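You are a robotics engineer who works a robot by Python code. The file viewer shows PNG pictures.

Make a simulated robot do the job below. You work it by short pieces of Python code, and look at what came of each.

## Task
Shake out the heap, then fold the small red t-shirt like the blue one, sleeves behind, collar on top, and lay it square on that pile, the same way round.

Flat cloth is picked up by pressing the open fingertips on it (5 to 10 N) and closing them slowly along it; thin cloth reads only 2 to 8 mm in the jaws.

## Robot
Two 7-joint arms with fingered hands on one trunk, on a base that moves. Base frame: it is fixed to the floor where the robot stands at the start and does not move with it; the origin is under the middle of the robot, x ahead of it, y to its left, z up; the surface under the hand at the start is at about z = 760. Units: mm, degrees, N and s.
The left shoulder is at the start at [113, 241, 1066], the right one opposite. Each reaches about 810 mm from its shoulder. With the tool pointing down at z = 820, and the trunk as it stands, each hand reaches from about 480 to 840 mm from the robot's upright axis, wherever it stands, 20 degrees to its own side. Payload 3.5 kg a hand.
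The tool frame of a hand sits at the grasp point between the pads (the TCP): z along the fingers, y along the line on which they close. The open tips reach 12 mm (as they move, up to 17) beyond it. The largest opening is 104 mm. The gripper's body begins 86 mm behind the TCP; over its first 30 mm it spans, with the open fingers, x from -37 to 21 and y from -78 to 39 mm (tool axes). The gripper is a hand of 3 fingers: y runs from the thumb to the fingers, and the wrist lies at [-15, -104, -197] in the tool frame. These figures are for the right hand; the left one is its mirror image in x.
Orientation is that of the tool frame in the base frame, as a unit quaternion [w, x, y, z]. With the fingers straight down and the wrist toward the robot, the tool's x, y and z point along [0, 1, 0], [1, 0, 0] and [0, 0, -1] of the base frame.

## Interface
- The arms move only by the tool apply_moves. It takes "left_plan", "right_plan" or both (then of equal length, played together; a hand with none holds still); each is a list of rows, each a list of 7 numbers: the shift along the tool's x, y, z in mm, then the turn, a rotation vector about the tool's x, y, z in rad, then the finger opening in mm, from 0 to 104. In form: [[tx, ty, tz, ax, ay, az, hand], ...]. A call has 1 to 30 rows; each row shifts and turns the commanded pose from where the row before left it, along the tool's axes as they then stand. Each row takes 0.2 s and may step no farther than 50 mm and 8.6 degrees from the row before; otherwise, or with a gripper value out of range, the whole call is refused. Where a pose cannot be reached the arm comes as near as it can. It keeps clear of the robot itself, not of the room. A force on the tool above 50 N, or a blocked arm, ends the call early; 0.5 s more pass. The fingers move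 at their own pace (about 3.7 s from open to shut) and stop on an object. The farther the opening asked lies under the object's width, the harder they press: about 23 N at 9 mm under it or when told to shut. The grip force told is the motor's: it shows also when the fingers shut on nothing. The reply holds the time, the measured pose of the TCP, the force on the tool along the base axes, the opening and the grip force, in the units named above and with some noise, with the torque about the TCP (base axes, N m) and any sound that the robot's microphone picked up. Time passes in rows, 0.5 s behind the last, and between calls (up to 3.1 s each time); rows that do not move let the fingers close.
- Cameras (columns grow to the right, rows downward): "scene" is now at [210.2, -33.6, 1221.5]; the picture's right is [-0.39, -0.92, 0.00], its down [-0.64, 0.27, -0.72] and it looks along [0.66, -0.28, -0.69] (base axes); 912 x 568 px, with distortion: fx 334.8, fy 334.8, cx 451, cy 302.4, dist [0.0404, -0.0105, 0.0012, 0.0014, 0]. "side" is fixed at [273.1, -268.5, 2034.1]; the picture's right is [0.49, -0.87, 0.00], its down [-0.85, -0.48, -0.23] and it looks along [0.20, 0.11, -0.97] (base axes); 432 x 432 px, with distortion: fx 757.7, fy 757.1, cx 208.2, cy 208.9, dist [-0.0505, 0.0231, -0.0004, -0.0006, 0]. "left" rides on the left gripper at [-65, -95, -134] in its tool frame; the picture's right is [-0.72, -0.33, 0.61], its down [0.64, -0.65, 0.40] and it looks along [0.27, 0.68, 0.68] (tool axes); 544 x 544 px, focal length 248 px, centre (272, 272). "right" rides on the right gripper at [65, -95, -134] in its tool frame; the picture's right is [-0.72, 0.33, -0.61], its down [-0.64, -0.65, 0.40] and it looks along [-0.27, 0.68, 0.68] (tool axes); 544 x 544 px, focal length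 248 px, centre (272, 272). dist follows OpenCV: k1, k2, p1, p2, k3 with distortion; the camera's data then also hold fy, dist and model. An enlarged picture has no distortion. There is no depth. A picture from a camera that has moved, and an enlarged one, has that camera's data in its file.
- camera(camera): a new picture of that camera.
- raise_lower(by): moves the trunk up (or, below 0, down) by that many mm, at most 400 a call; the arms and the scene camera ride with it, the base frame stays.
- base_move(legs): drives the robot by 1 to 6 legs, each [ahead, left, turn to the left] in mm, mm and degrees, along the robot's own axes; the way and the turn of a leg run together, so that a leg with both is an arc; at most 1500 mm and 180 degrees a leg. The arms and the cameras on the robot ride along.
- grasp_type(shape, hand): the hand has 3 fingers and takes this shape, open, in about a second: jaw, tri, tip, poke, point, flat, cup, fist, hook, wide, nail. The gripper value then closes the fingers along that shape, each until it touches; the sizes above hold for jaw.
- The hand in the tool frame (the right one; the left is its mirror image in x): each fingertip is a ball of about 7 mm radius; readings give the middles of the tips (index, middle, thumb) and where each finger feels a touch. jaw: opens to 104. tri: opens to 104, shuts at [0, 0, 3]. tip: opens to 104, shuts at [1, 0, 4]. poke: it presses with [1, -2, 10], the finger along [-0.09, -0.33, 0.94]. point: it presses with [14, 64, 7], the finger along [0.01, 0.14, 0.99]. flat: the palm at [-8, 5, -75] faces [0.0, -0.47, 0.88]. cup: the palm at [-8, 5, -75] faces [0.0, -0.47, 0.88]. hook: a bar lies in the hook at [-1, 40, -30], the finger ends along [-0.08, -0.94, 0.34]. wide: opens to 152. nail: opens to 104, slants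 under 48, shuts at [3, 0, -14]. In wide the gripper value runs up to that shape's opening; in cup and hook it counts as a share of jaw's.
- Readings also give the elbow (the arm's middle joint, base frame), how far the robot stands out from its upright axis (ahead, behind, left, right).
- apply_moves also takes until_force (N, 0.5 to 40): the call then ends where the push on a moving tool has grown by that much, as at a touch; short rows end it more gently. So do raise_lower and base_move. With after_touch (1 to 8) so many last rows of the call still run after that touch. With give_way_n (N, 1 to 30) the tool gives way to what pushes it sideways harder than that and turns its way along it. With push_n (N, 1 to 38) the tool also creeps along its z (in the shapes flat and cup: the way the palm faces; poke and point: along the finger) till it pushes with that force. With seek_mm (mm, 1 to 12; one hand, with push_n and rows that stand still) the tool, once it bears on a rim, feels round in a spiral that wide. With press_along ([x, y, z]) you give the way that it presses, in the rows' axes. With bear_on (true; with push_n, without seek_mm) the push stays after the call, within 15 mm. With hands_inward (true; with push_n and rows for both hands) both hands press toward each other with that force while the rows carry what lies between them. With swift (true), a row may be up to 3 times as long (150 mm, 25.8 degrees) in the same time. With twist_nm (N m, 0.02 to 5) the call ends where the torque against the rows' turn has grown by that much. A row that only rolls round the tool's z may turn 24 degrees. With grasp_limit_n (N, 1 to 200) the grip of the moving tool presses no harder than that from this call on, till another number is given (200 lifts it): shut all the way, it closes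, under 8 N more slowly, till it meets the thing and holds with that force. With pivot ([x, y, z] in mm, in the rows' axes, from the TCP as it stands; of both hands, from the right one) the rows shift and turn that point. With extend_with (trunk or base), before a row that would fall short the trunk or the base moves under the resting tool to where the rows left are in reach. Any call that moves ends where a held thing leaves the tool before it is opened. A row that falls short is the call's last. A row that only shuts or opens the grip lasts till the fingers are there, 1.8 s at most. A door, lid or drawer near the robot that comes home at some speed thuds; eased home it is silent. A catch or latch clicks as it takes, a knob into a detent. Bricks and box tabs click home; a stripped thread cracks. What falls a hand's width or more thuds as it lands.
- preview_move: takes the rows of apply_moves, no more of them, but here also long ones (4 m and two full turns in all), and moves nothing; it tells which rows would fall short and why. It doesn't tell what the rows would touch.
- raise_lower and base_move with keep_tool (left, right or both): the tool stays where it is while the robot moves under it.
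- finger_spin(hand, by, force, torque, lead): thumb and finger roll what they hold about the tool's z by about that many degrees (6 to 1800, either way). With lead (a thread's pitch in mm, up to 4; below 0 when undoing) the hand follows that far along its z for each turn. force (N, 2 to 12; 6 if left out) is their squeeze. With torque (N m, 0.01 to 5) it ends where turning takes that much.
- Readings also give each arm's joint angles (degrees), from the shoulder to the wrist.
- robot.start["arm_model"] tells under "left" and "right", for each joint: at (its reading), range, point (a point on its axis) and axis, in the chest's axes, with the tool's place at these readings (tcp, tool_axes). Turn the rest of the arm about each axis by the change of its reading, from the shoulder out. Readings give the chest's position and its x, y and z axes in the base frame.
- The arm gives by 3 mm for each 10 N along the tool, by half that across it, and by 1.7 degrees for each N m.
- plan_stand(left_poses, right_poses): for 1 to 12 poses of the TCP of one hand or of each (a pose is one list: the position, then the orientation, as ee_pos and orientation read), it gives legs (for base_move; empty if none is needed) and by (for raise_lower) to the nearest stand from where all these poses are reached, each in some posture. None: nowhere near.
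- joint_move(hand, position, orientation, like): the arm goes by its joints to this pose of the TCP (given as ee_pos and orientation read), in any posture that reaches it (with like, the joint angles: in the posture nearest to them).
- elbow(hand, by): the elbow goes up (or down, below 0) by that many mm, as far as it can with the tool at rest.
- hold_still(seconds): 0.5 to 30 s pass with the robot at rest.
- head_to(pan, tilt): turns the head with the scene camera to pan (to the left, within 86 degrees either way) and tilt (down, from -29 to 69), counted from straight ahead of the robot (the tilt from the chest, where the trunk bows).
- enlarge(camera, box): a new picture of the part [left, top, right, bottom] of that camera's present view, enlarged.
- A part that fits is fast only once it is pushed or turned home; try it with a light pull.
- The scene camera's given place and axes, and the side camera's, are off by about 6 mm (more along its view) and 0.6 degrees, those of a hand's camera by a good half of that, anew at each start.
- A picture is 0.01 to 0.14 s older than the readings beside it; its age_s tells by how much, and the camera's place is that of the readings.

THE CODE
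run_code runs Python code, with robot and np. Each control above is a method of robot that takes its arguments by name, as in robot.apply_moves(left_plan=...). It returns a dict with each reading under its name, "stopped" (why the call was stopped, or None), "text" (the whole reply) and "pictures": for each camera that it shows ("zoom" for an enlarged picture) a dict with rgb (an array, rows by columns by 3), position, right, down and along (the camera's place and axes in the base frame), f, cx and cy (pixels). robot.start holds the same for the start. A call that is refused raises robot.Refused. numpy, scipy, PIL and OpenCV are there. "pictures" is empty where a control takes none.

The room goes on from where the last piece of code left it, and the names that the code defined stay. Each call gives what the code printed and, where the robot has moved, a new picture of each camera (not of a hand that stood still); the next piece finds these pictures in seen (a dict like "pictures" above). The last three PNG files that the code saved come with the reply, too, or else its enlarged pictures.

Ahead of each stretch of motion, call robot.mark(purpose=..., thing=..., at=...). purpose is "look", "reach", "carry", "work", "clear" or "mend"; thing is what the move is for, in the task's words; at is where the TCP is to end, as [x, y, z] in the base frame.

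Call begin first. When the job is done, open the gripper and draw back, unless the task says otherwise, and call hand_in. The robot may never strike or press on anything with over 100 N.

Request:
begin()

```text
The code runs in /workdir/runs/start0.
time: 0.0
left_ee_pos: [496.0, -4.2, 1163.2]
left_orientation: [0.0, 0.707, 0.707, 0.0]
left_force: [0.0, 0.0, 0.0]
left_torque: [0.0, 0.0, 0.0]
left_grip_width: 103.8
left_grip_force: 0.0
left_shape: jaw
left_fingertips: [[-5.8, 58.3, 2.8], [11.1, 59.0, 3.6], [0.1, -59.1, 2.6]]
left_joint angles: [146.4, 10.9, -82.9, 85.3, 93.6, -98.2, 75.0]
left_elbow: [337.0, 269.0, 1268.0]
right_ee_pos: [371.1, -369.7, 1024.3]
right_orientation: [0.002, 0.707, 0.707, -0.001]
right_force: [0.0, 0.0, 0.0]
right_torque: [0.0, 0.0, 0.0]
right_grip_width: 103.5
right_grip_force: 0.1
right_shape: jaw
right_fingertips: [[6.2, 57.7, 2.9], [-11.5, 59.0, 3.6], [-0.2, -59.0, 2.0]]
right_joint angles: [19.2, 78.8, 45.9, 138.2, 92.8, -105.3, 41.3]
right_elbow: [136.0, -540.0, 1029.0]
trunk travel left (down, up): [-165.0, 589.0]
robot x, y, heading: [0.4, 0.4, 0.1]
stands out: [570.0, 240.0, 330.0, 610.0]
chest position: [93.7, 0.0, 1071.1]
chest axes: [[0.9656, 0.0, -0.2602], [0.0, 1.0, 0.0], [0.2602, 0.0, 0.9656]]
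head pan, tilt: [-22.9, 43.9]
at 0 s; pictures: scene, right, left, side
```

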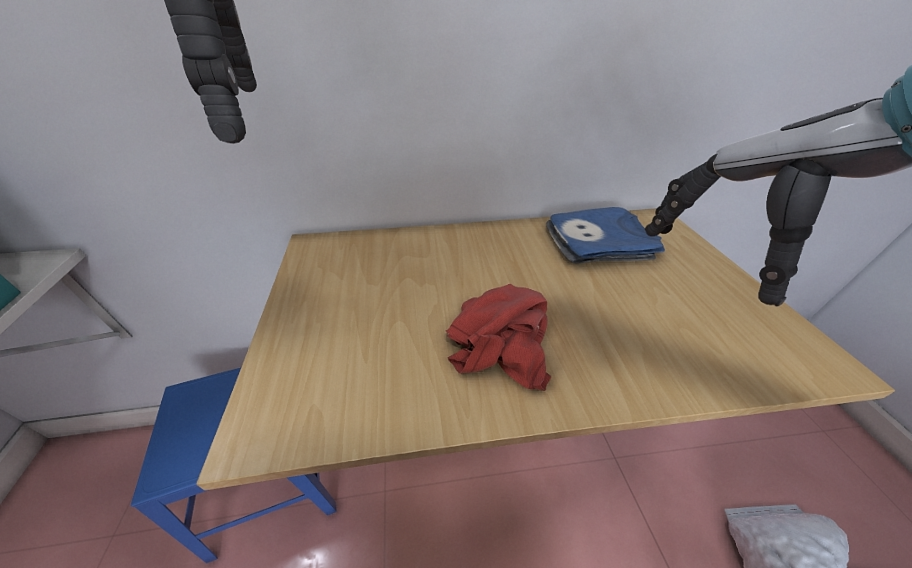

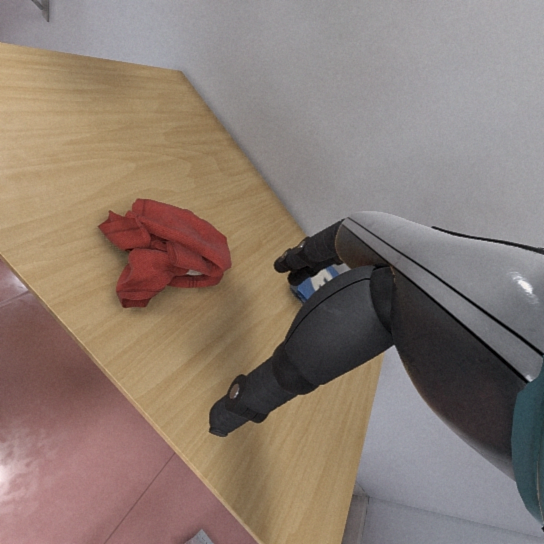

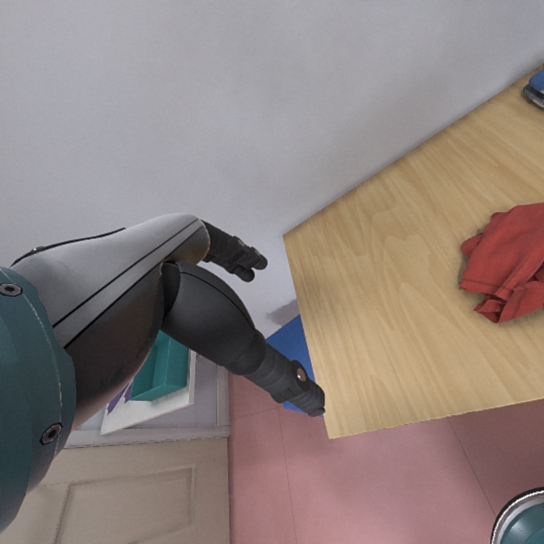

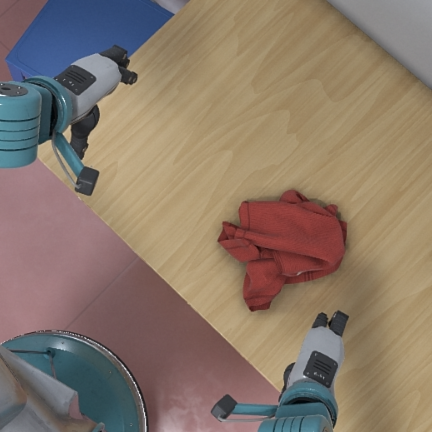

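```python
print(robot.start.keys())
for k,v in robot.start['pictures'].items():
    print(k,{a:b for a,b in v.items() if a!='rgb'})
print(robot.start['arm_model'])
r=robot.enlarge(camera='scene',box=[520,180,700,290]); Z1=r['pictures']['zoom']
r=robot.enlarge(camera='scene',box=[420,270,580,400]); Z2=r['pictures']['zoom']
r=robot.enlarge(camera='side',box=[205,175,365,325]); Z3=r['pictures']['zoom']
print({a:b for a,b in Z1.items() if a!='rgb'},Z1['rgb'].shape)
print(r['text'])
```

```text
dict_keys(['stopped', 'text', 'time', 'left_ee_pos', 'left_orientation', 'left_force', 'left_torque', 'left_grip_width', 'left_grip_force', 'left_shape', 'left_fingertips', 'left_joint angles', 'left_elbow', 'right_ee_pos', 'right_orientation', 'right_force', 'right_torque', 'right_grip_width', 'right_grip_force', 'right_shape', 'right_fingertips', 'right_joint angles', 'right_elbow', 'trunk travel left (down, up)', 'robot x, y, heading', 'stands out', 'chest position', 'chest axes', 'head pan, tilt', 'pictures', 'arm_model'])
scene {'position': array([ 210.2,  -33.6, 1221.5]), 'right': array([-0.3888, -0.9213,  0.    ]), 'down': array([-0.6392,  0.2698, -0.7202]), 'along': array([ 0.6635, -0.28  , -0.6938]), 'f': 334.8, 'cx': 451.0, 'cy': 302.4, 'fy': 334.8, 'dist': array([ 0.0404, -0.0105,  0.0012,  0.0014,  0.    ]), 'model': 'radial', 'age_s': 0.036}
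right {'position': array([ 275.9, -304.3, 1158.1]), 'right': array([ 0.3269, -0.7172,  0.6155]), 'down': array([-0.6517, -0.6427, -0.4026]), 'along': array([ 0.6844, -0.2695, -0.6775]), 'f': 247.7, 'cx': 272.0, 'cy': 272.0, 'age_s': 0.048}
left {'position': array([ 400.6,  -68.6, 1296.4]), 'right': array([-0.3269, -0.7195, -0.6127]), 'down': array([-0.6537,  0.6404, -0.4033]), 'along': array([ 0.6825,  0.2687, -0.6797]), 'f': 247.7, 'cx': 272.0, 'cy': 272.0, 'age_s': 0.051}
side {'position': array([ 273.1, -268.5, 2034.1]), 'right': array([ 0.4936, -0.8697,  0.    ]), 'down': array([-0.8465, -0.4804, -0.2296]), 'along': array([ 0.1997,  0.1133, -0.9733]), 'f': 757.7, 'cx': 208.2, 'cy': 208.9, 'fy': 757.1, 'dist': array([-0.0505,  0.0231, -0.0004, -0.0006,  0.    ]), 'model': 'radial', 'age_s': 0.021}
{'left': {'at': [146.36, 10.86, -82.9, 85.27, 93.59, -98.19, 74.95], 'range': [[-66.0, 170.0], [-23.0, 147.0], [-147.0, 147.0], [2.0, 144.0], [-164.0, 164.0], [-115.0, 115.0], [-172.0, 172.0]], 'point': [[20.0, 173.5, 0.0], [20.0, 240.5, 0.0], [69.2, 257.6, 74.0], [184.1, 269.3, 253.0], [203.7, 191.9, 301.8], [212.3, 11.0, 356.9], [255.7, 10.9, 323.1]], 'axis': [[0.0, -1.0, 0.0], [-0.8326, 0.0, 0.5539], [-0.544, -0.1883, -0.8177], [0.8391, -0.1215, -0.5303], [-0.0454, 0.9557, -0.2907], [-0.5936, -0.2599, -0.7616], [-0.7888, 0.0004, 0.6146]], 'slides': [False, False, False, False, False, False, False], 'tcp': [364.5, -4.3, 193.6], 'tool_axes': [[0.0001, 1.0, -0.0005], [0.9656, 0.0, 0.2601], [0.2601, -0.0005, -0.9656]]}, 'right': {'at': [19.19, 78.82, 45.89, 138.22, 92.85, -105.28, 41.28], 'range': [[-66.0, 170.0], [-23.0, 147.0], [-147.0, 147.0], [2.0, 144.0], [-164.0, 164.0], [-115.0, 115.0], [-172.0, 172.0]], 'point': [[20.0, -173.5, 0.0], [20.0, -240.5, 0.0], [25.8, -329.3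, -16.6], [51.5, -540.4, -29.5], [82.8, -505.2, 51.3], [127.6, -384.3, 189.9], [171.0, -384.4, 156.2]], 'axis': [[0.0, -1.0, 0.0], [-0.9445, 0.0, -0.3287], [0.0637, -0.981, -0.1831], [-0.9025, -0.1349, 0.409], [0.2363, 0.6389, 0.7321], [0.4044, -0.7498, 0.5237], [0.79, -0.0021, -0.6131]], 'slides': [False, False, False, False, False, False, False], 'tcp': [280.0, -369.8, 26.9], 'tool_axes': [[0.0, 1.0, -0.0034], [0.9651, 0.0008, 0.262], [0.262, -0.0033, -0.9651]]}}
{'position': array([ 210.2,  -33.6, 1221.5]), 'right': array([-0.3888, -0.9213,  0.    ]), 'down': array([-0.6392,  0.2698, -0.7202]), 'along': array([ 0.6635, -0.28  , -0.6938]), 'f': 1742.3, 'cx': -356.6, 'cy': 634.6, 'age_s': 0.036} (572, 912, 3)
2.69 times; it has an f, cx and cy of its own
at 0 s; pictures: 002_zoom.png, 003_zoom.png, 004_zoom.png
```

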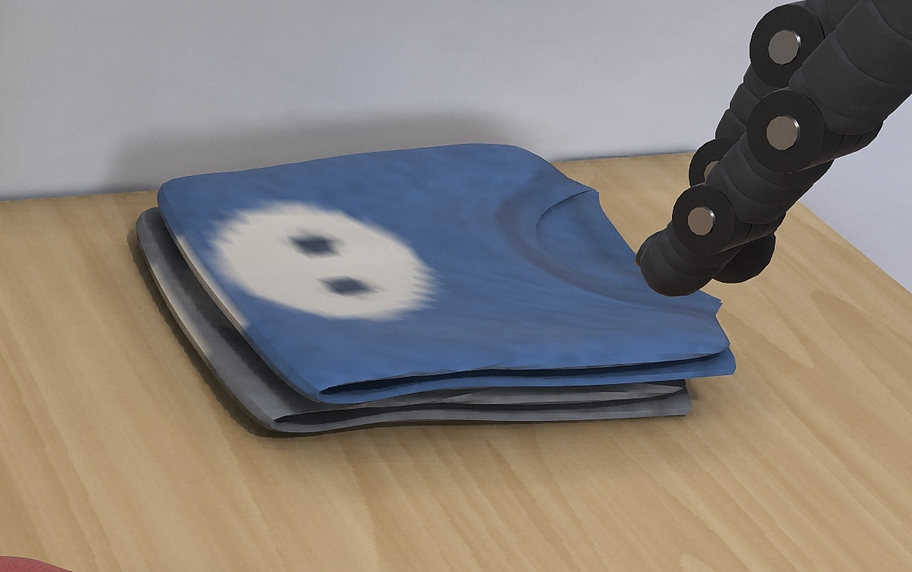

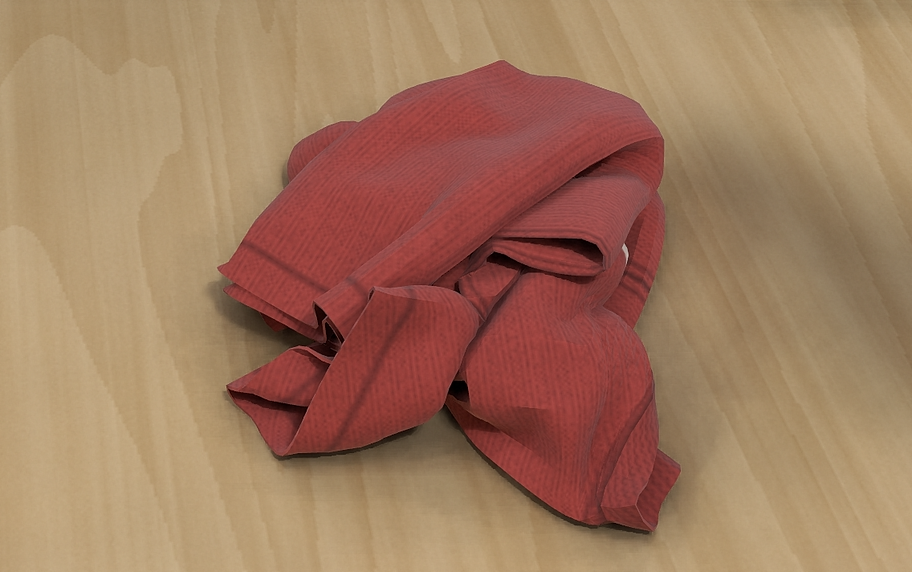

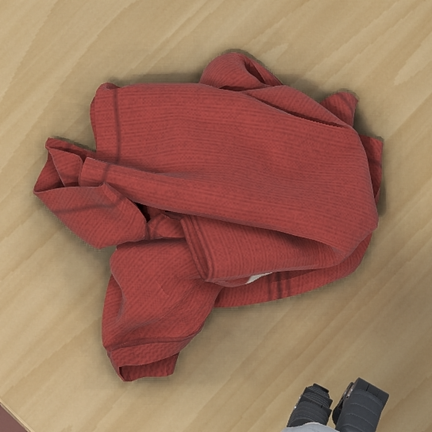

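```python
import cv2
from PIL import Image
from scipy.spatial.transform import Rotation as Rot
np.set_printoptions(precision=1,suppress=True)
def ray(p,u,v):
    fy=p.get('fy',p['f'])
    if 'dist' in p and p['dist'] is not None:
        K=np.array([[p['f'],0,p['cx']],[0,fy,p['cy']],[0,0,1.]])
        x,y=cv2.undistortPoints(np.array([[[u,v]]],float),K,np.array(p['dist'],float))[0,0]
    else: x,y=(u-p['cx'])/p['f'],(v-p['cy'])/fy
    d=np.array(p['right'])*x+np.array(p['down'])*y+np.array(p['along'])
    return np.array(p['position'],float),d/np.linalg.norm(d)
def bp(p,u,v,z=760):
    o,d=ray(p,u,v); return o+d*(z-o[2])/d[2]
def proj(p,X):
    X=np.atleast_2d(np.array(X,float))-np.array(p['position'])
    c=np.stack([X@p['right'],X@p['down'],X@p['along']],1)
    K=np.array([[p['f'],0,p['cx']],[0,p.get('fy',p['f']),p['cy']],[0,0,1.]])
    d=np.array(p['dist'],float) if p.get('dist') is not None else np.zeros(5)
    return cv2.projectPoints(c.reshape(-1,1,3),np.zeros(3),np.zeros(3),K,d)[0].reshape(-1,2)
def tri(*obs):
    A=np.zeros((3,3));b=np.zeros(3);R=[]
    for p,u,v in obs:
        o,d=ray(p,u,v);M=np.eye(3)-np.outer(d,d);A+=M;b+=M@o;R.append((o,M))
    X=np.linalg.solve(A,b)
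    return X,[round(float(np.linalg.norm(M@(X-o))),1) for o,M in R]
P0=robot.start['pictures'];S=P0['scene']
for n,(u,v) in dict(nl=(198,485),fl=(292,235),nr=(894,391),fr=(662,208)).items(): print(n,bp(S,u,v))
print('nl tri',tri((S,198,485),(P0['left'],329,438)))
print('fl tri',tri((S,292,235),(P0['left'],283,235),(P0['right'],181,70)))
for n,(u,v) in dict(a=(160,190),b=(325,400),c=(733,372),c2=(727,348),d=(520,148),n1=(597,192),n2=(720,302)).items(): print(n,bp(Z1,u,v,790))
for n,(u,v) in dict(a=(138,225),b=(272,432),c=(690,414)).items(): print('grey',n,bp(Z1,u,v,762))
print(tri((Z2,228,387),(Z3,35,191)),tri((Z2,655,530),(Z3,125,380)),tri((Z2,220,268),(Z3,104,85)))
```

```text
nl [472.3 199.4 760. ]
fl [1028.4   50.7  760. ]
nr [ 215.3 -761.   760. ]
fr [ 771.3 -898.1  760. ]
nl tri (array([488.5, 210.9, 730.3]), [3.0, 3.0])
fl tri (array([1029.2,   49.9,  762.4]), [2.6, 3.4, 1.8])
a [ 812.  -559.9  790. ]
b [ 642.2 -522.9  790. ]
c [ 591.2 -694.8  790. ]
c2 [ 605.3 -706.6  790. ]
d [ 776.4 -750.8  790. ]
n1 [ 728.1 -753.9  790. ]
n2 [ 633.1 -732.3  790. ]
grey a [ 826.4 -563.6  762. ]
grey b [ 660.3 -518.5  762. ]
grey c [ 599.8 -695.1  762. ]
(array([ 492.3, -158. ,  803.2]), [10.0, 10.0]) (array([ 413.1, -272.2,  767.2]), [3.9, 3.9]) (array([ 568.2, -171.9,  785.1]), [3.4, 3.4])
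at 0 s; pictures: none, as the robot has not moved
```

```python
r=robot.enlarge(camera='side',box=[212,205,292,285]); Z4=r['pictures']['zoom']
r=robot.enlarge(camera='right',box=[90,180,240,330]); Z5=r['pictures']['zoom']
r=robot.enlarge(camera='left',box=[424,200,544,330]); Z6=r['pictures']['zoom']
def big(p,name,s=2):
    im=Image.fromarray(p['rgb']); im=im.resize((int(im.width*s),int(im.height*s)),Image.LANCZOS); im.save(name)
big(Z4,'a.png',2);big(Z5,'b.png',2);big(Z6,'c.png',2)
print(Z4['rgb'].shape,Z5['rgb'].shape,Z6['rgb'].shape)
```

```text
(432, 432, 3) (544, 544, 3) (544, 544, 3)
at 0 s; pictures: a.png, b.png, c.png
```

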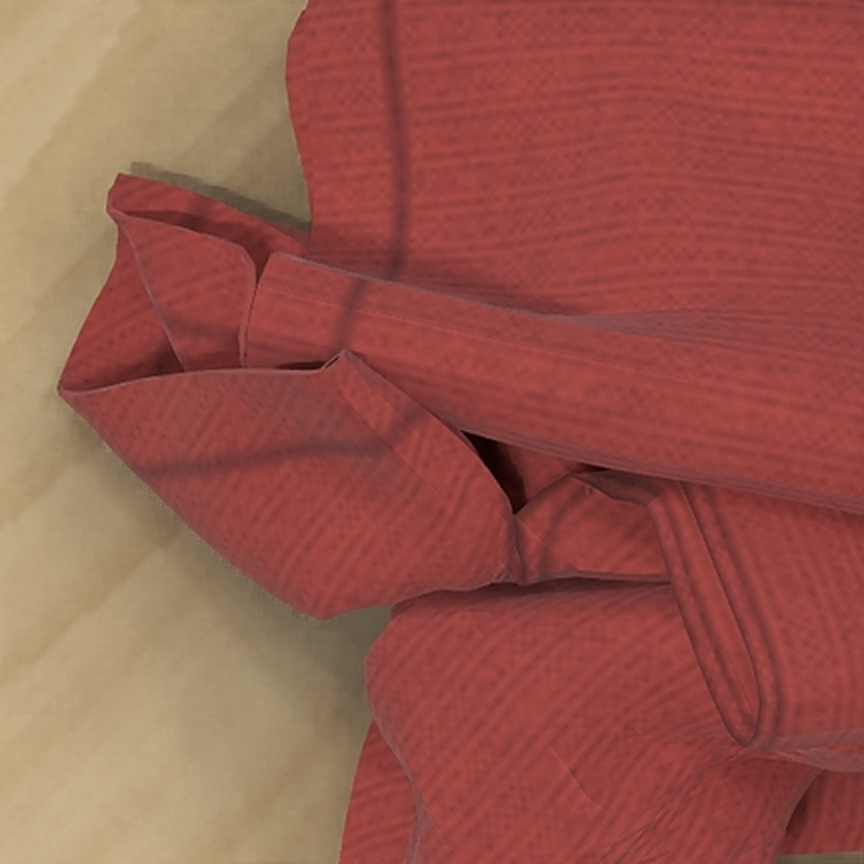

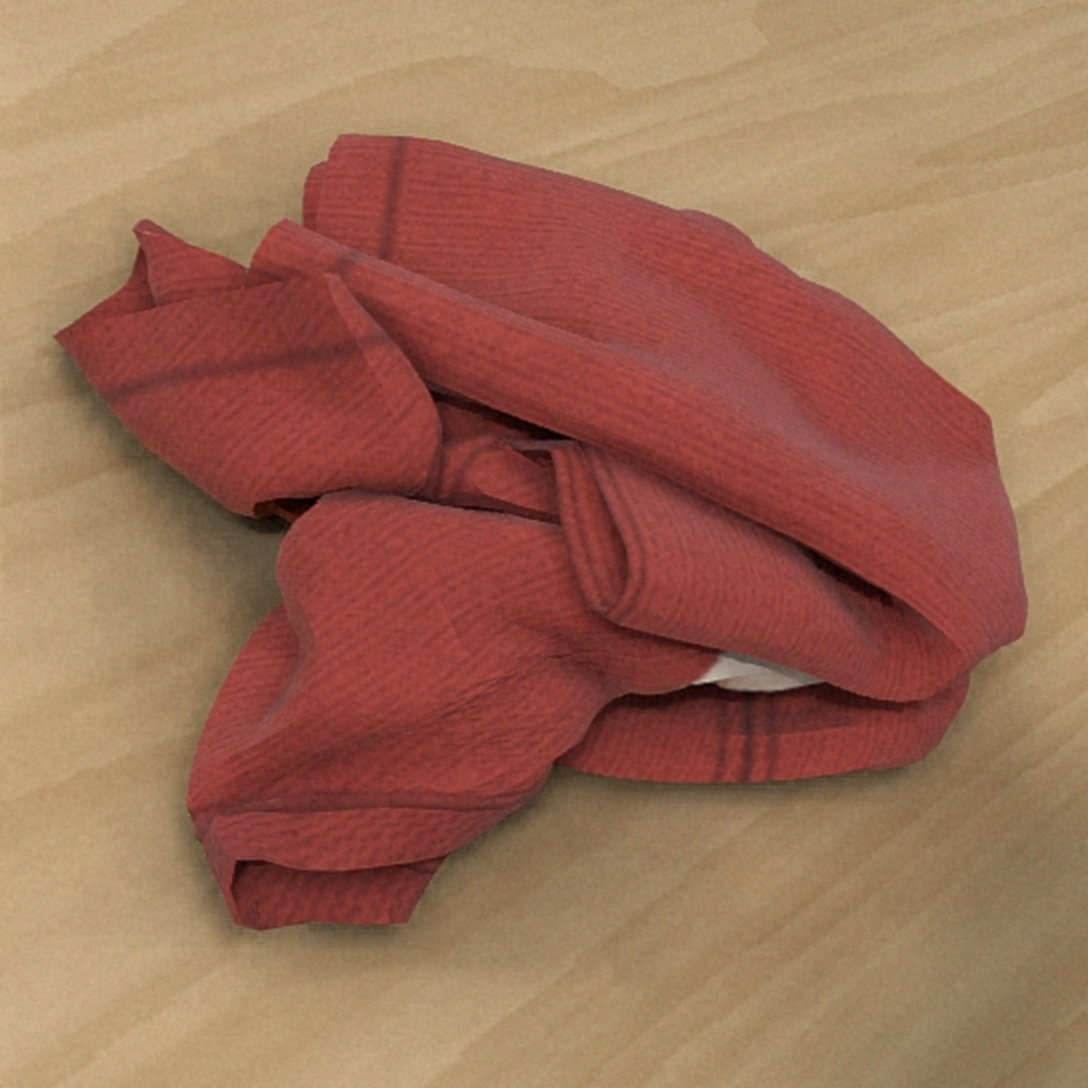

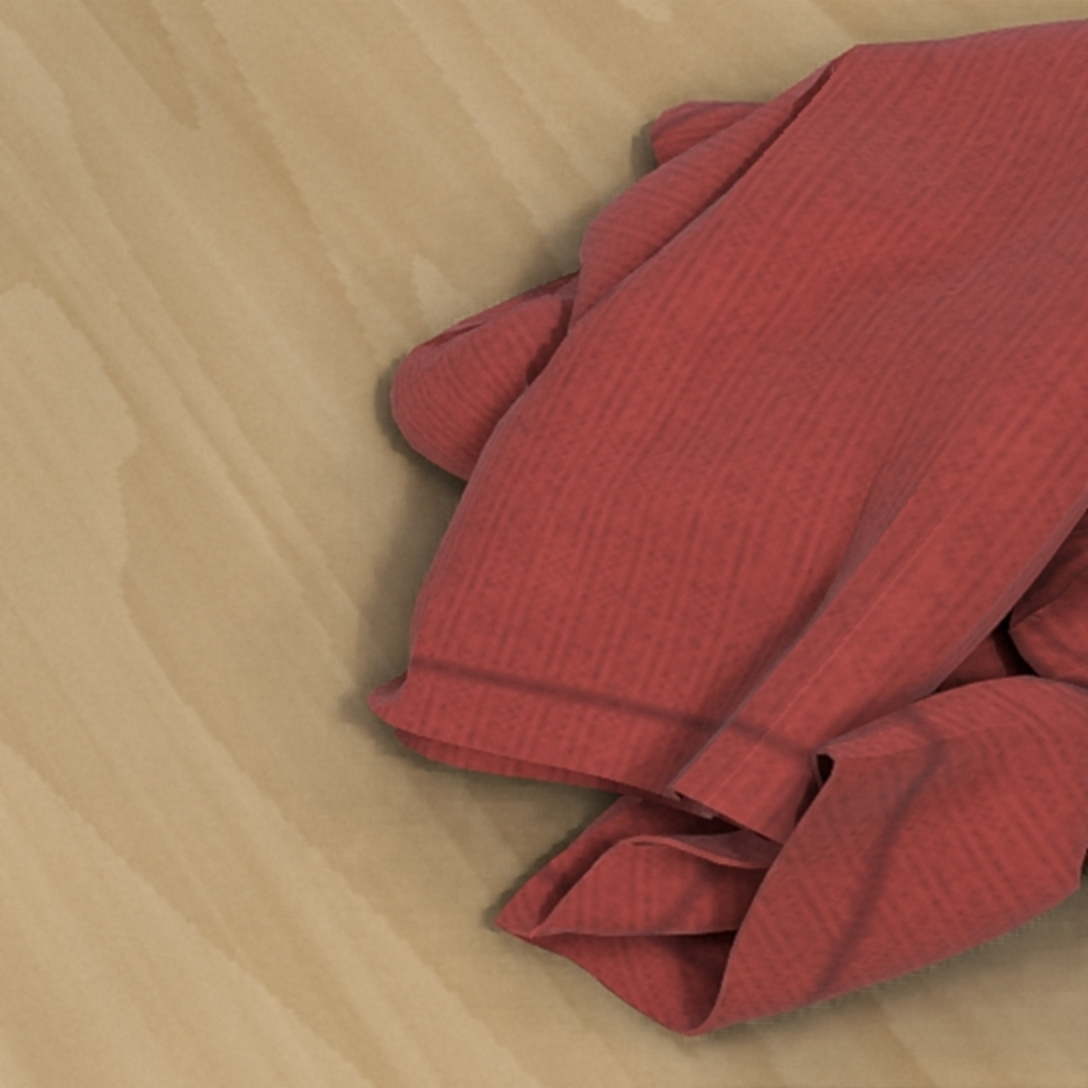

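```python
def h(p,u,v): return (p,u/2,v/2)
pts=dict(
p1=[h(Z4,60,390),h(Z5,54,337),h(Z6,700,1032),(Z2,280,457)],
p2=[h(Z4,120,175),h(Z5,143,220),h(Z6,497,920),(Z2,228,387)],
p3=[h(Z4,345,350),h(Z5,332,273),h(Z6,820,755),(Z2,375,288)],
p4=[h(Z4,275,253),h(Z5,285,220),h(Z6,675,793),(Z2,315,302)],
p5=[(Z3,104,85),h(Z5,337,135),h(Z6,369,700),(Z2,219,268)],
p7=[(Z3,172,375),h(Z5,410,922),(Z2,681,467)],
p8=[(Z3,125,380),h(Z5,250,930),(Z2,653,531)])
for k,o in pts.items(): print(k,tri(*o), tri(*o[1:]))
print('bag',bp(S,728,510,50),bp(S,745,565,50),bp(S,848,540,100))
print('right wall base',bp(S,840,405,0),bp(S,912,470,0))
r=robot.enlarge(camera='scene',box=[440,315,520,380]); Z7=r['pictures']['zoom']
r=robot.enlarge(camera='right',box=[92,195,162,265]); Z8=r['pictures']['zoom']
big(Z7,'a.png',1.3);big(Z8,'b.png',1.8)
```

```text
p1 (array([ 495.9, -167.5,  760.3]), [6.1, 0.9, 6.9, 3.4]) (array([ 498.9, -169.7,  755.5]), [2.8, 4.6, 3.4])
p2 (array([ 529.7, -159.2,  765.3]), [6.0, 0.7, 6.8, 4.3]) (array([ 533. , -161.3,  760.6]), [3.1, 4.6, 3.9])
p3 (array([ 510.8, -206.7,  821.5]), [5.3, 1.0, 5.5, 5.3]) (array([ 513.5, -209.1,  817.5]), [2.4, 3.8, 4.7])
p4 (array([ 521.3, -189.6,  810.2]), [5.5, 1.3, 5.3, 4.5]) (array([ 524.3, -191.9,  805.9]), [2.3, 3.3, 4.0])
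p5 (array([ 573. , -173. ,  781.5]), [4.5, 2.7, 7.9, 4.3]) (array([ 576.1, -174.7,  777.6]), [4.8, 6.2, 3.9])
p7 (array([ 433.3, -299.1,  763.8]), [5.1, 5.2, 3.8]) (array([ 435.9, -303.6,  757.2]), [3.1, 3.1])
p8 (array([ 416.4, -276.4,  758.8]), [6.3, 5.3, 3.4]) (array([ 418.6, -281.2,  752.2]), [2.3, 2.3])
bag [ 179.  -923.6   50. ] [  71.6 -842.6   50. ] [   10.1 -1116.9   100. ]
right wall base [  266.7 -1692.8     0. ] [   29.4 -1639.6     0. ]
at 0 s; pictures: a.png, b.png
```

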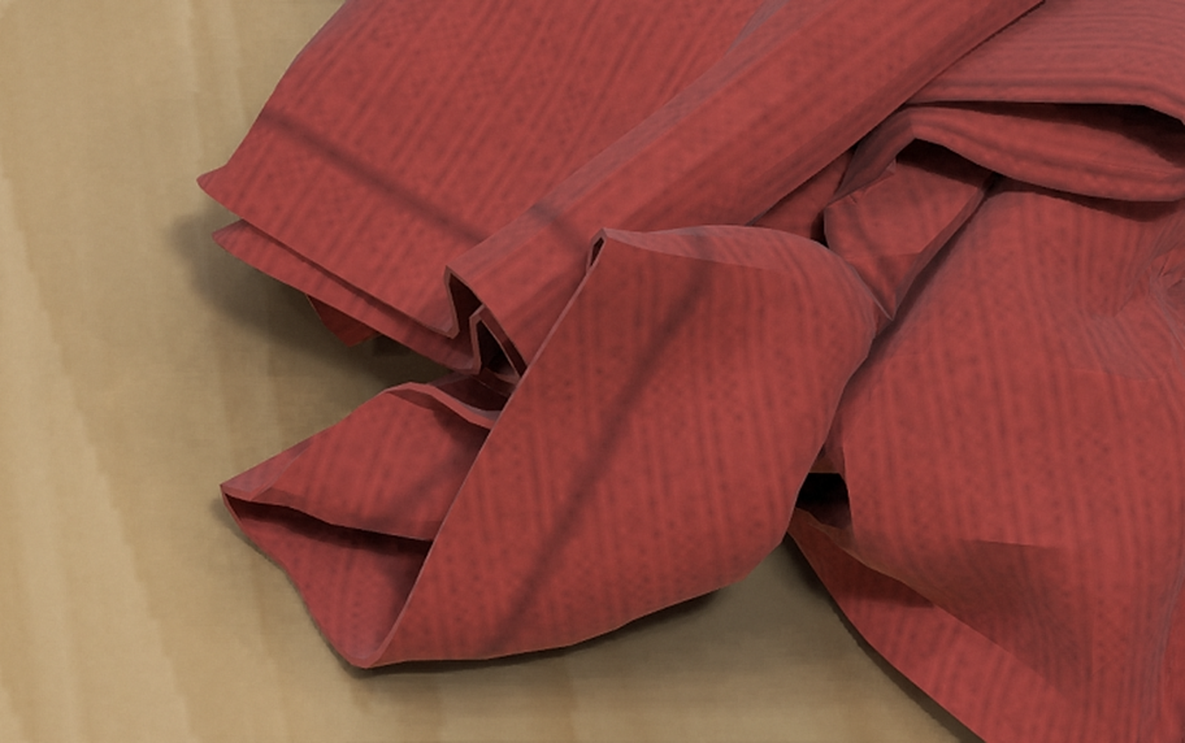

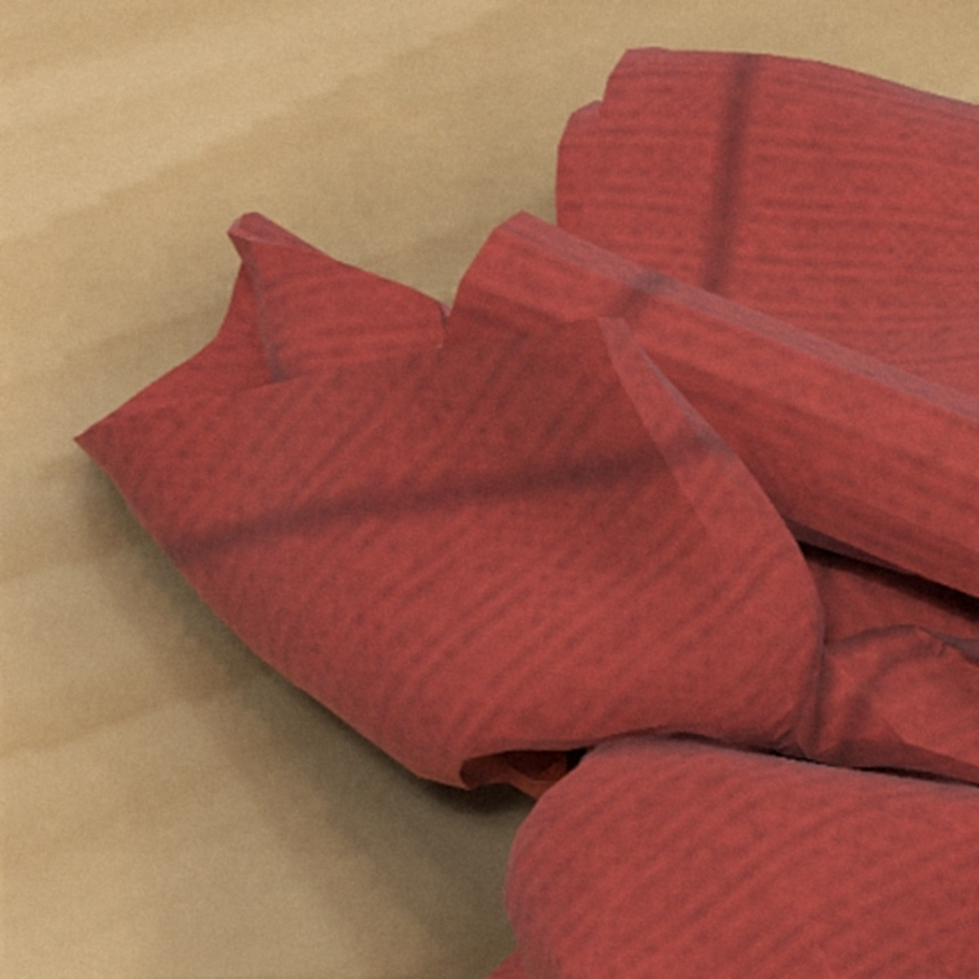

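```python
r=robot.enlarge(camera='scene',box=[485,320,565,400]); Z9=r['pictures']['zoom']
r=robot.enlarge(camera='right',box=[108,240,183,315]); Z10=r['pictures']['zoom']
r=robot.enlarge(camera='side',box=[232,243,304,315]); Z11=r['pictures']['zoom']
big(Z9,'a.png',1.5);big(Z10,'b.png',2);big(Z11,'c.png',2);print(Z9['rgb'].shape)
```

```text
(572, 912, 3)
at 0 s; pictures: a.png, b.png, c.png
```

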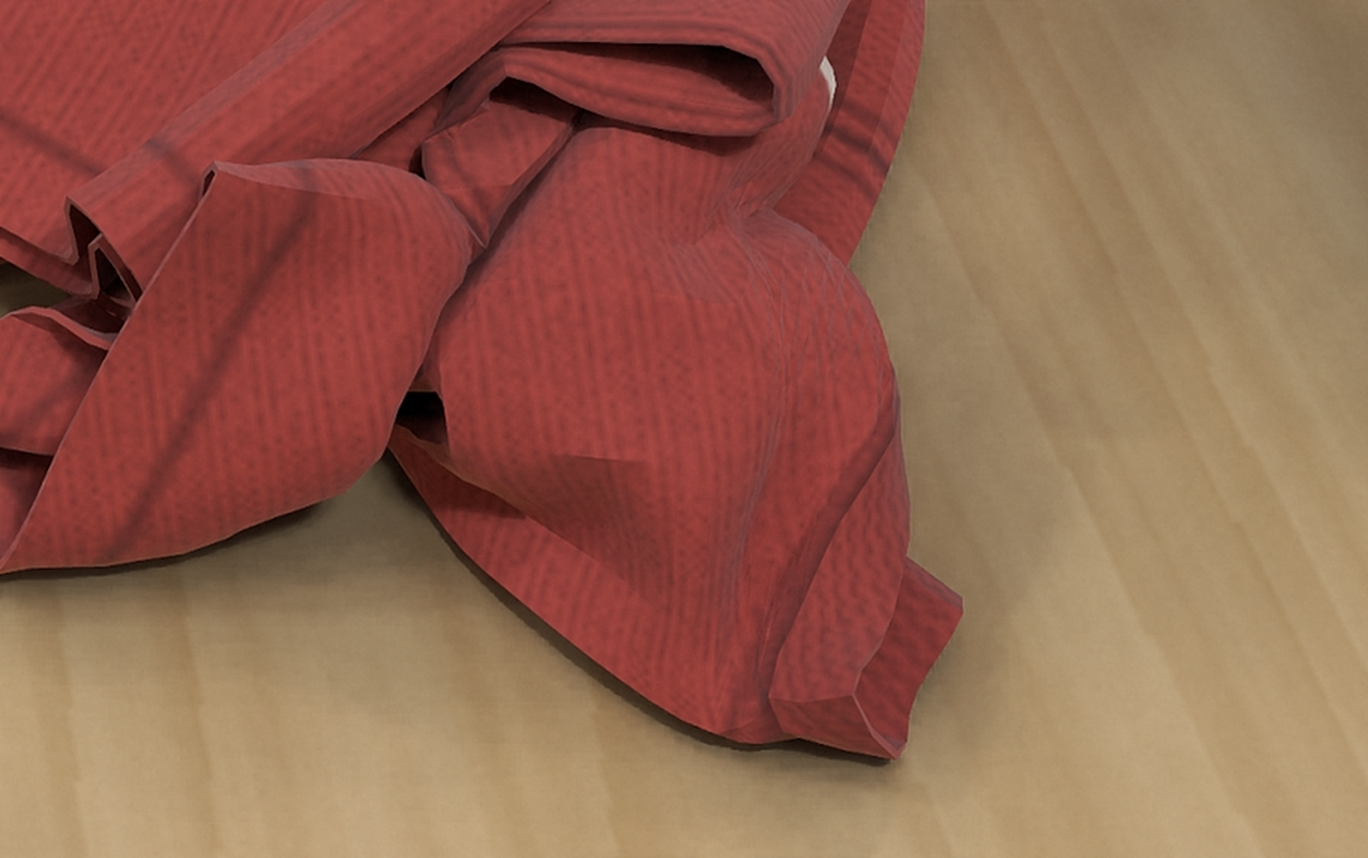

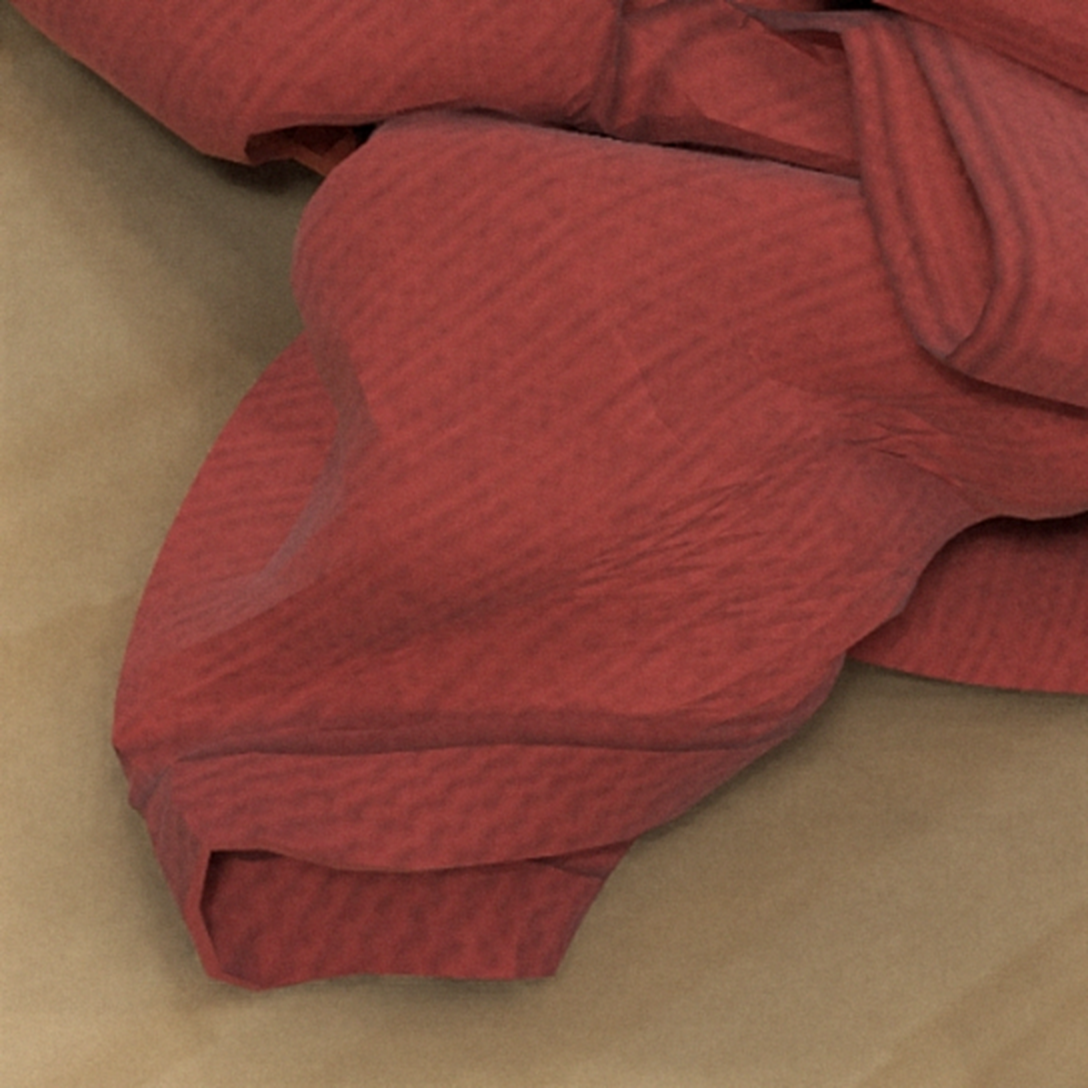

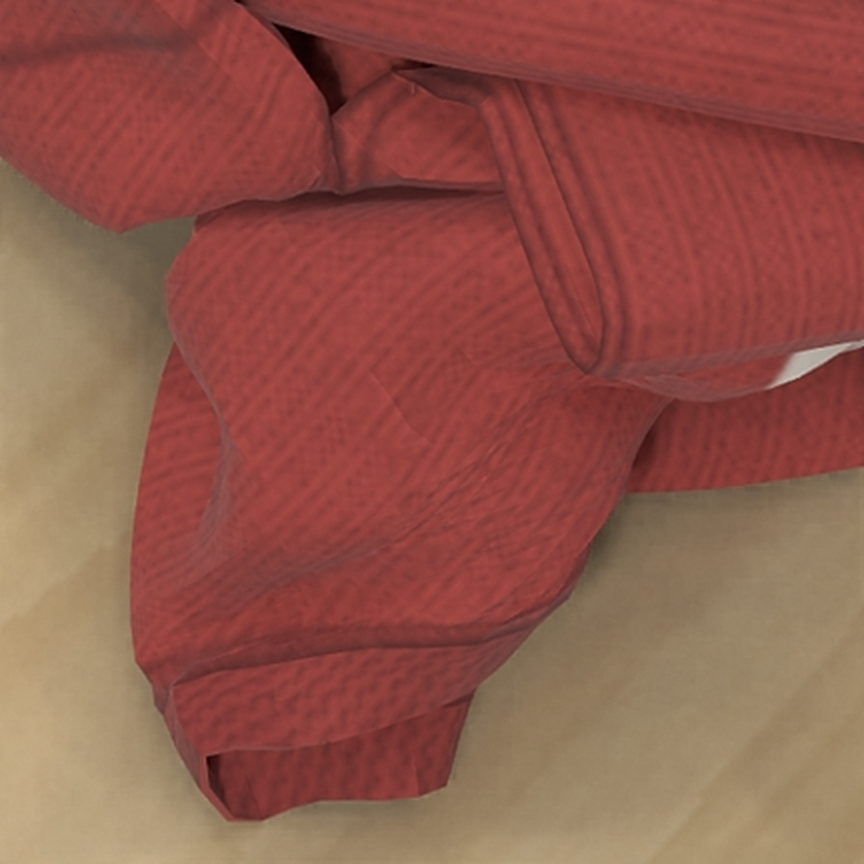

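```python
for uv in [(750,742),(690,718),(560,630),(470,560),(420,490),(392,445)]:
    print(uv,bp(Z9,uv[0]/1.5,uv[1]/1.5,760))
for uv in [(115,745),(125,640),(165,520),(230,410),(300,335)]:
    print(uv,bp(Z10,uv[0]/2,uv[1]/2,760))
R0=np.array([[0,1,0],[1,0,0],[0,0,-1.]]).T
def ori(yaw=0,pitch=0,roll=0):
    return Rot.from_euler('z',yaw,degrees=True)*Rot.from_euler('y',-pitch,degrees=True)*Rot.from_euler('x',roll,degrees=True)*Rot.from_matrix(R0)
def q2R(q): return Rot.from_quat([q[1],q[2],q[3],q[0]])
def R2q(R): x,y,z,w=R.as_quat(); return [float(w),float(x),float(y),float(z)]
ST=dict(robot.start); GR={'left':104.,'right':104.}
def upd(r):
    for k,v in r.items():
        if k not in('pictures',): ST[k]=v
    return r
def cur(hd): return np.array(ST[hd+'_ee_pos'],float),q2R(ST[hd+'_orientation'])
def rows_from(p,R,poses):
    rows=[]
    for q,Q,g in poses:
        t=R.inv().apply(np.array(q)-p); a=(R.inv()*Q).as_rotvec()
        rows.append([float(x) for x in (*t,*a,g)]); p,R=np.array(q,float),Q
    return rows
from scipy.interpolate import PchipInterpolator
from scipy.spatial.transform import Slerp
def plan(L=None,Rr=None,v=38,w=6.5,ease=True,nmin=2):
    """waypoints (pos,Rot,grip) per hand, equal count; returns dict of pose lists"""
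    W={k:[(*cur(k),GR[k])]+[(np.array(a,float),b,c) for a,b,c in x] for k,x in (('left',L),('right',Rr)) if x}
    n=len(next(iter(W.values())))
    seg=[max(0.3,max(max(np.linalg.norm(x[i+1][0]-x[i][0])/v,np.degrees((x[i][1].inv()*x[i+1][1]).magnitude())/w) for x in W.values())) for i in range(n-1)]
    s=np.r_[0,np.cumsum(seg)]
    N=max(nmin,int(np.ceil(s[-1]))+(2 if ease else 0))
    while True:
        sp=np.ones(N)
        if ease and N>=4: sp[[0,-1]]=.4; sp[[1,-2]]=.8
        t=np.clip(np.cumsum(sp)/sp.sum()*s[-1],0,s[-1]); out={};ok=True
        for k,x in W.items():
            P=(PchipInterpolator(s,np.array([a[0] for a in x]))(t)); Q=Slerp(s,Rot.concatenate([a[1] for a in x]))(t); G=np.interp(t,s,[a[2] for a in x])
            out[k]=rows_from(x[0][0],x[0][1],[(P[i],Q[i],G[i]) for i in range(N)])
            A=np.array(out[k]); ok&=np.linalg.norm(A[:,:3],axis=1).max()<49 and np.degrees(np.linalg.norm(A[:,3:6],axis=1).max())<8.4
        if ok: return out
        N+=1
def show(r):
    s='t %.1f stopped=%s'%(r.get('time',0),r['stopped'])
    for k in('left','right'):
        if k+'_ee_pos' in r:
            s+='\n %s p=%s F=%s w=%s gf=%s J=%s el=%s'%(k,r[k+'_ee_pos'],r[k+'_force'],r[k+'_grip_width'],r[k+'_grip_force'],np.round(r[k+'_joint angles']).astype(int).tolist(),r[k+'_elbow'])
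    print(s)
    extra=[l for l in r['text'].split('\n') if not l.startswith(('left_','right_','time','trunk','robot x','stands','chest','head','at '))]
    if extra: print('  ',extra)
def run(pl,quiet=False,**kw):
    n=len(next(iter(pl.values())))
    k=int(np.ceil(n/30)); step=int(np.ceil(n/k))
    for i in range(0,n,step):
        r=upd(robot.apply_moves(**{h_+'_plan':x[i:i+step] for h_,x in pl.items()},**kw))
        for h_,x in pl.items(): GR[h_]=x[i:i+step][-1][6]
        if r['stopped']: break
    if not quiet: show(r)
    return r
def go(L=None,Rr=None,v=38,w=6.5,ease=True,nmin=2,**kw): return run(plan(L,Rr,v,w,ease,nmin),**kw)
def pv(L=None,Rr=None):
    kw={k+'_plan':rows_from(*cur(k),x) for k,x in (('left',L),('right',Rr)) if x}
    r=robot.preview_move(**kw); print(r['text']); return r
pv(L=[((450,-232,860),ori(-48),45),((450,-232,770),ori(-48),45),((480,-200,950),ori(-40,10),0),((540,-100,1230),ori(-20,50),0)])
```

```text
(750, 742) [ 423.2 -259.   760. ]
(690, 718) [ 430.  -253.1  760. ]
(560, 630) [ 450.5 -243.2  760. ]
(470, 560) [ 466.6 -237.   760. ]
(420, 490) [ 480.8 -236.2  760. ]
(392, 445) [ 489.9 -236.3  760. ]
(115, 745) [ 431.1 -256.3  760. ]
(125, 640) [ 440.3 -249.6  760. ]
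(165, 520) [ 453.  -243.5  760. ]
(230, 410) [ 466.9 -239.5  760. ]
(300, 335) [ 478.5 -238.4  760. ]
every row is in reach
left fingertips at the last pose, as now bent (base frame): [[575.0, -119.0, 1273.0], [582.0, -104.0, 1273.0], [506.0, -88.0, 1184.0]]
at 0 s; pictures: scene, side
```

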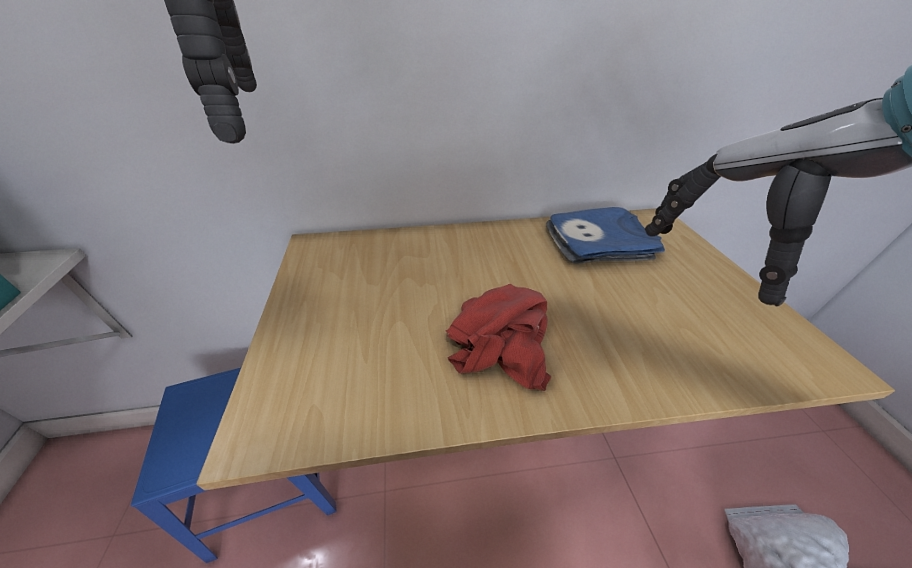

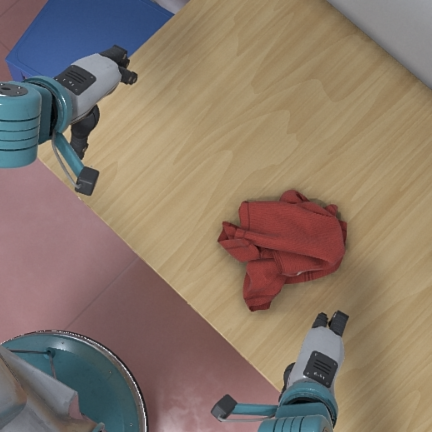

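```python
robot.mark(purpose='reach',thing='red t-shirt, shoulder in the heap',at=[463,-246,770])
r=go(L=[((470,-190,960),ori(-50),44),((463,-246,835),ori(-64),44)])
print(r['left_fingertips'], r['chest position'])
```

```text
t 3.2 stopped=None
 left p=[462.5, -246.2, 835.1] F=[-0.1, -0.7, 0.8] w=43.4 gf=0.0 J=[101, -16, -92, 73, 69, -55, 31] el=[395.0, 131.0, 1045.0]
 right p=[370.9, -369.7, 1024.6] F=[0.4, 0.1, -0.2] w=103.5 gf=0.0 J=[19, 79, 46, 138, 93, -105, 41] el=[136.0, -540.0, 1029.0]
   ["left joints allow a turn about the tool's z of: [40.0, -30.0]"]
[[-6.0, 29.2, 3.7], [11.0, 28.5, 4.7], [0.0, -29.9, 3.0]] [93.7, 0.1, 1070.8]
at 3 s; pictures: scene, left, side
```

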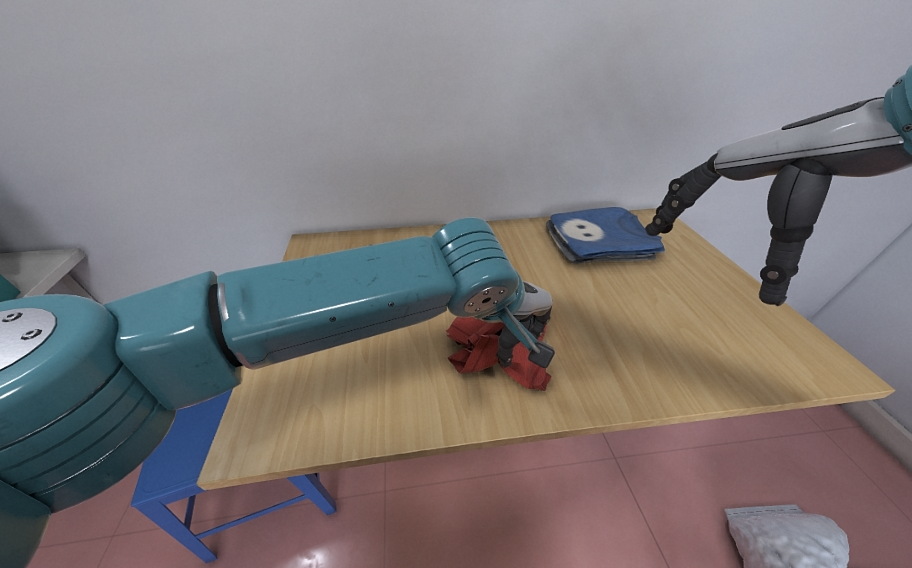

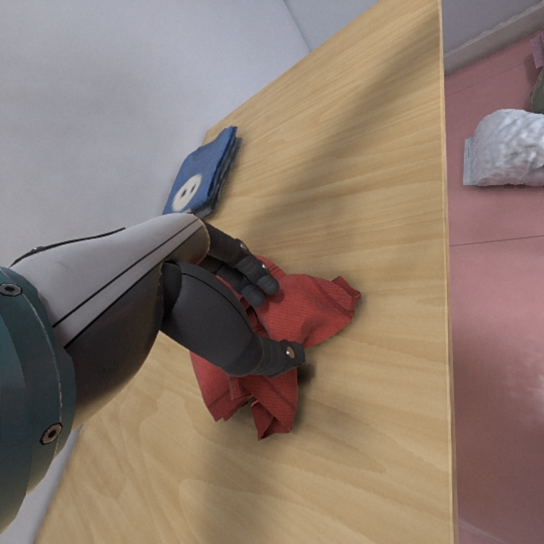

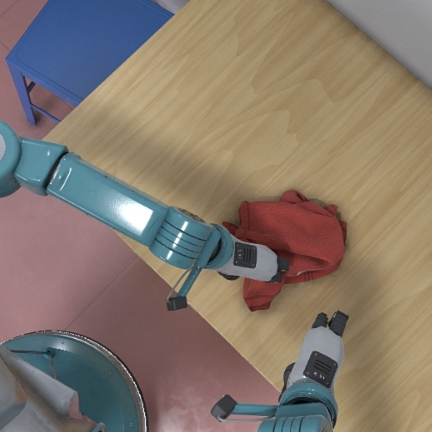

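```python
def tips(hd):
    p,R=cur(hd); return p+R.apply(np.array(ST[hd+'_fingertips']))
def over(p,pts,name,s=2,labels=None):
    im=cv2.resize(np.ascontiguousarray(p['rgb']),None,fx=s,fy=s,interpolation=cv2.INTER_CUBIC)
    if len(pts):
        for i,(u,v) in enumerate(proj(p,pts)):
            if abs(u)<5e3 and abs(v)<5e3:
                c=(int(u*s),int(v*s)); cv2.drawMarker(im,c,(0,255,0),cv2.MARKER_CROSS,12,1); cv2.putText(im,str(labels[i] if labels else i),(c[0]+5,c[1]-5),0,.45,(255,255,0),1)
    Image.fromarray(im).save(name)
def zoom(cam,box): return robot.enlarge(camera=cam,box=[int(b) for b in box])['pictures']['zoom']
ZL=zoom('left',[220,250,400,430])
T=tips('left'); T0=T.copy(); T0[:,2]=760
over(ZL,np.r_[T,T0,[[430,-253,760],[450.5,-243,760],[466.6,-237,760]]],'a.png',2)
ZP=zoom('left',[150,110,270,230]); big(ZP,'b.png',2)
ZPs=zoom('scene',[535,190,675,278]); big(ZPs,'c.png',1.4)
print(T)
```

```text
[[ 469.9 -275.1  831.3]
 [ 484.9 -267.   830.5]
 [ 449.4 -219.3  832.1]]
at 3 s; pictures: a.png, b.png, c.png
```

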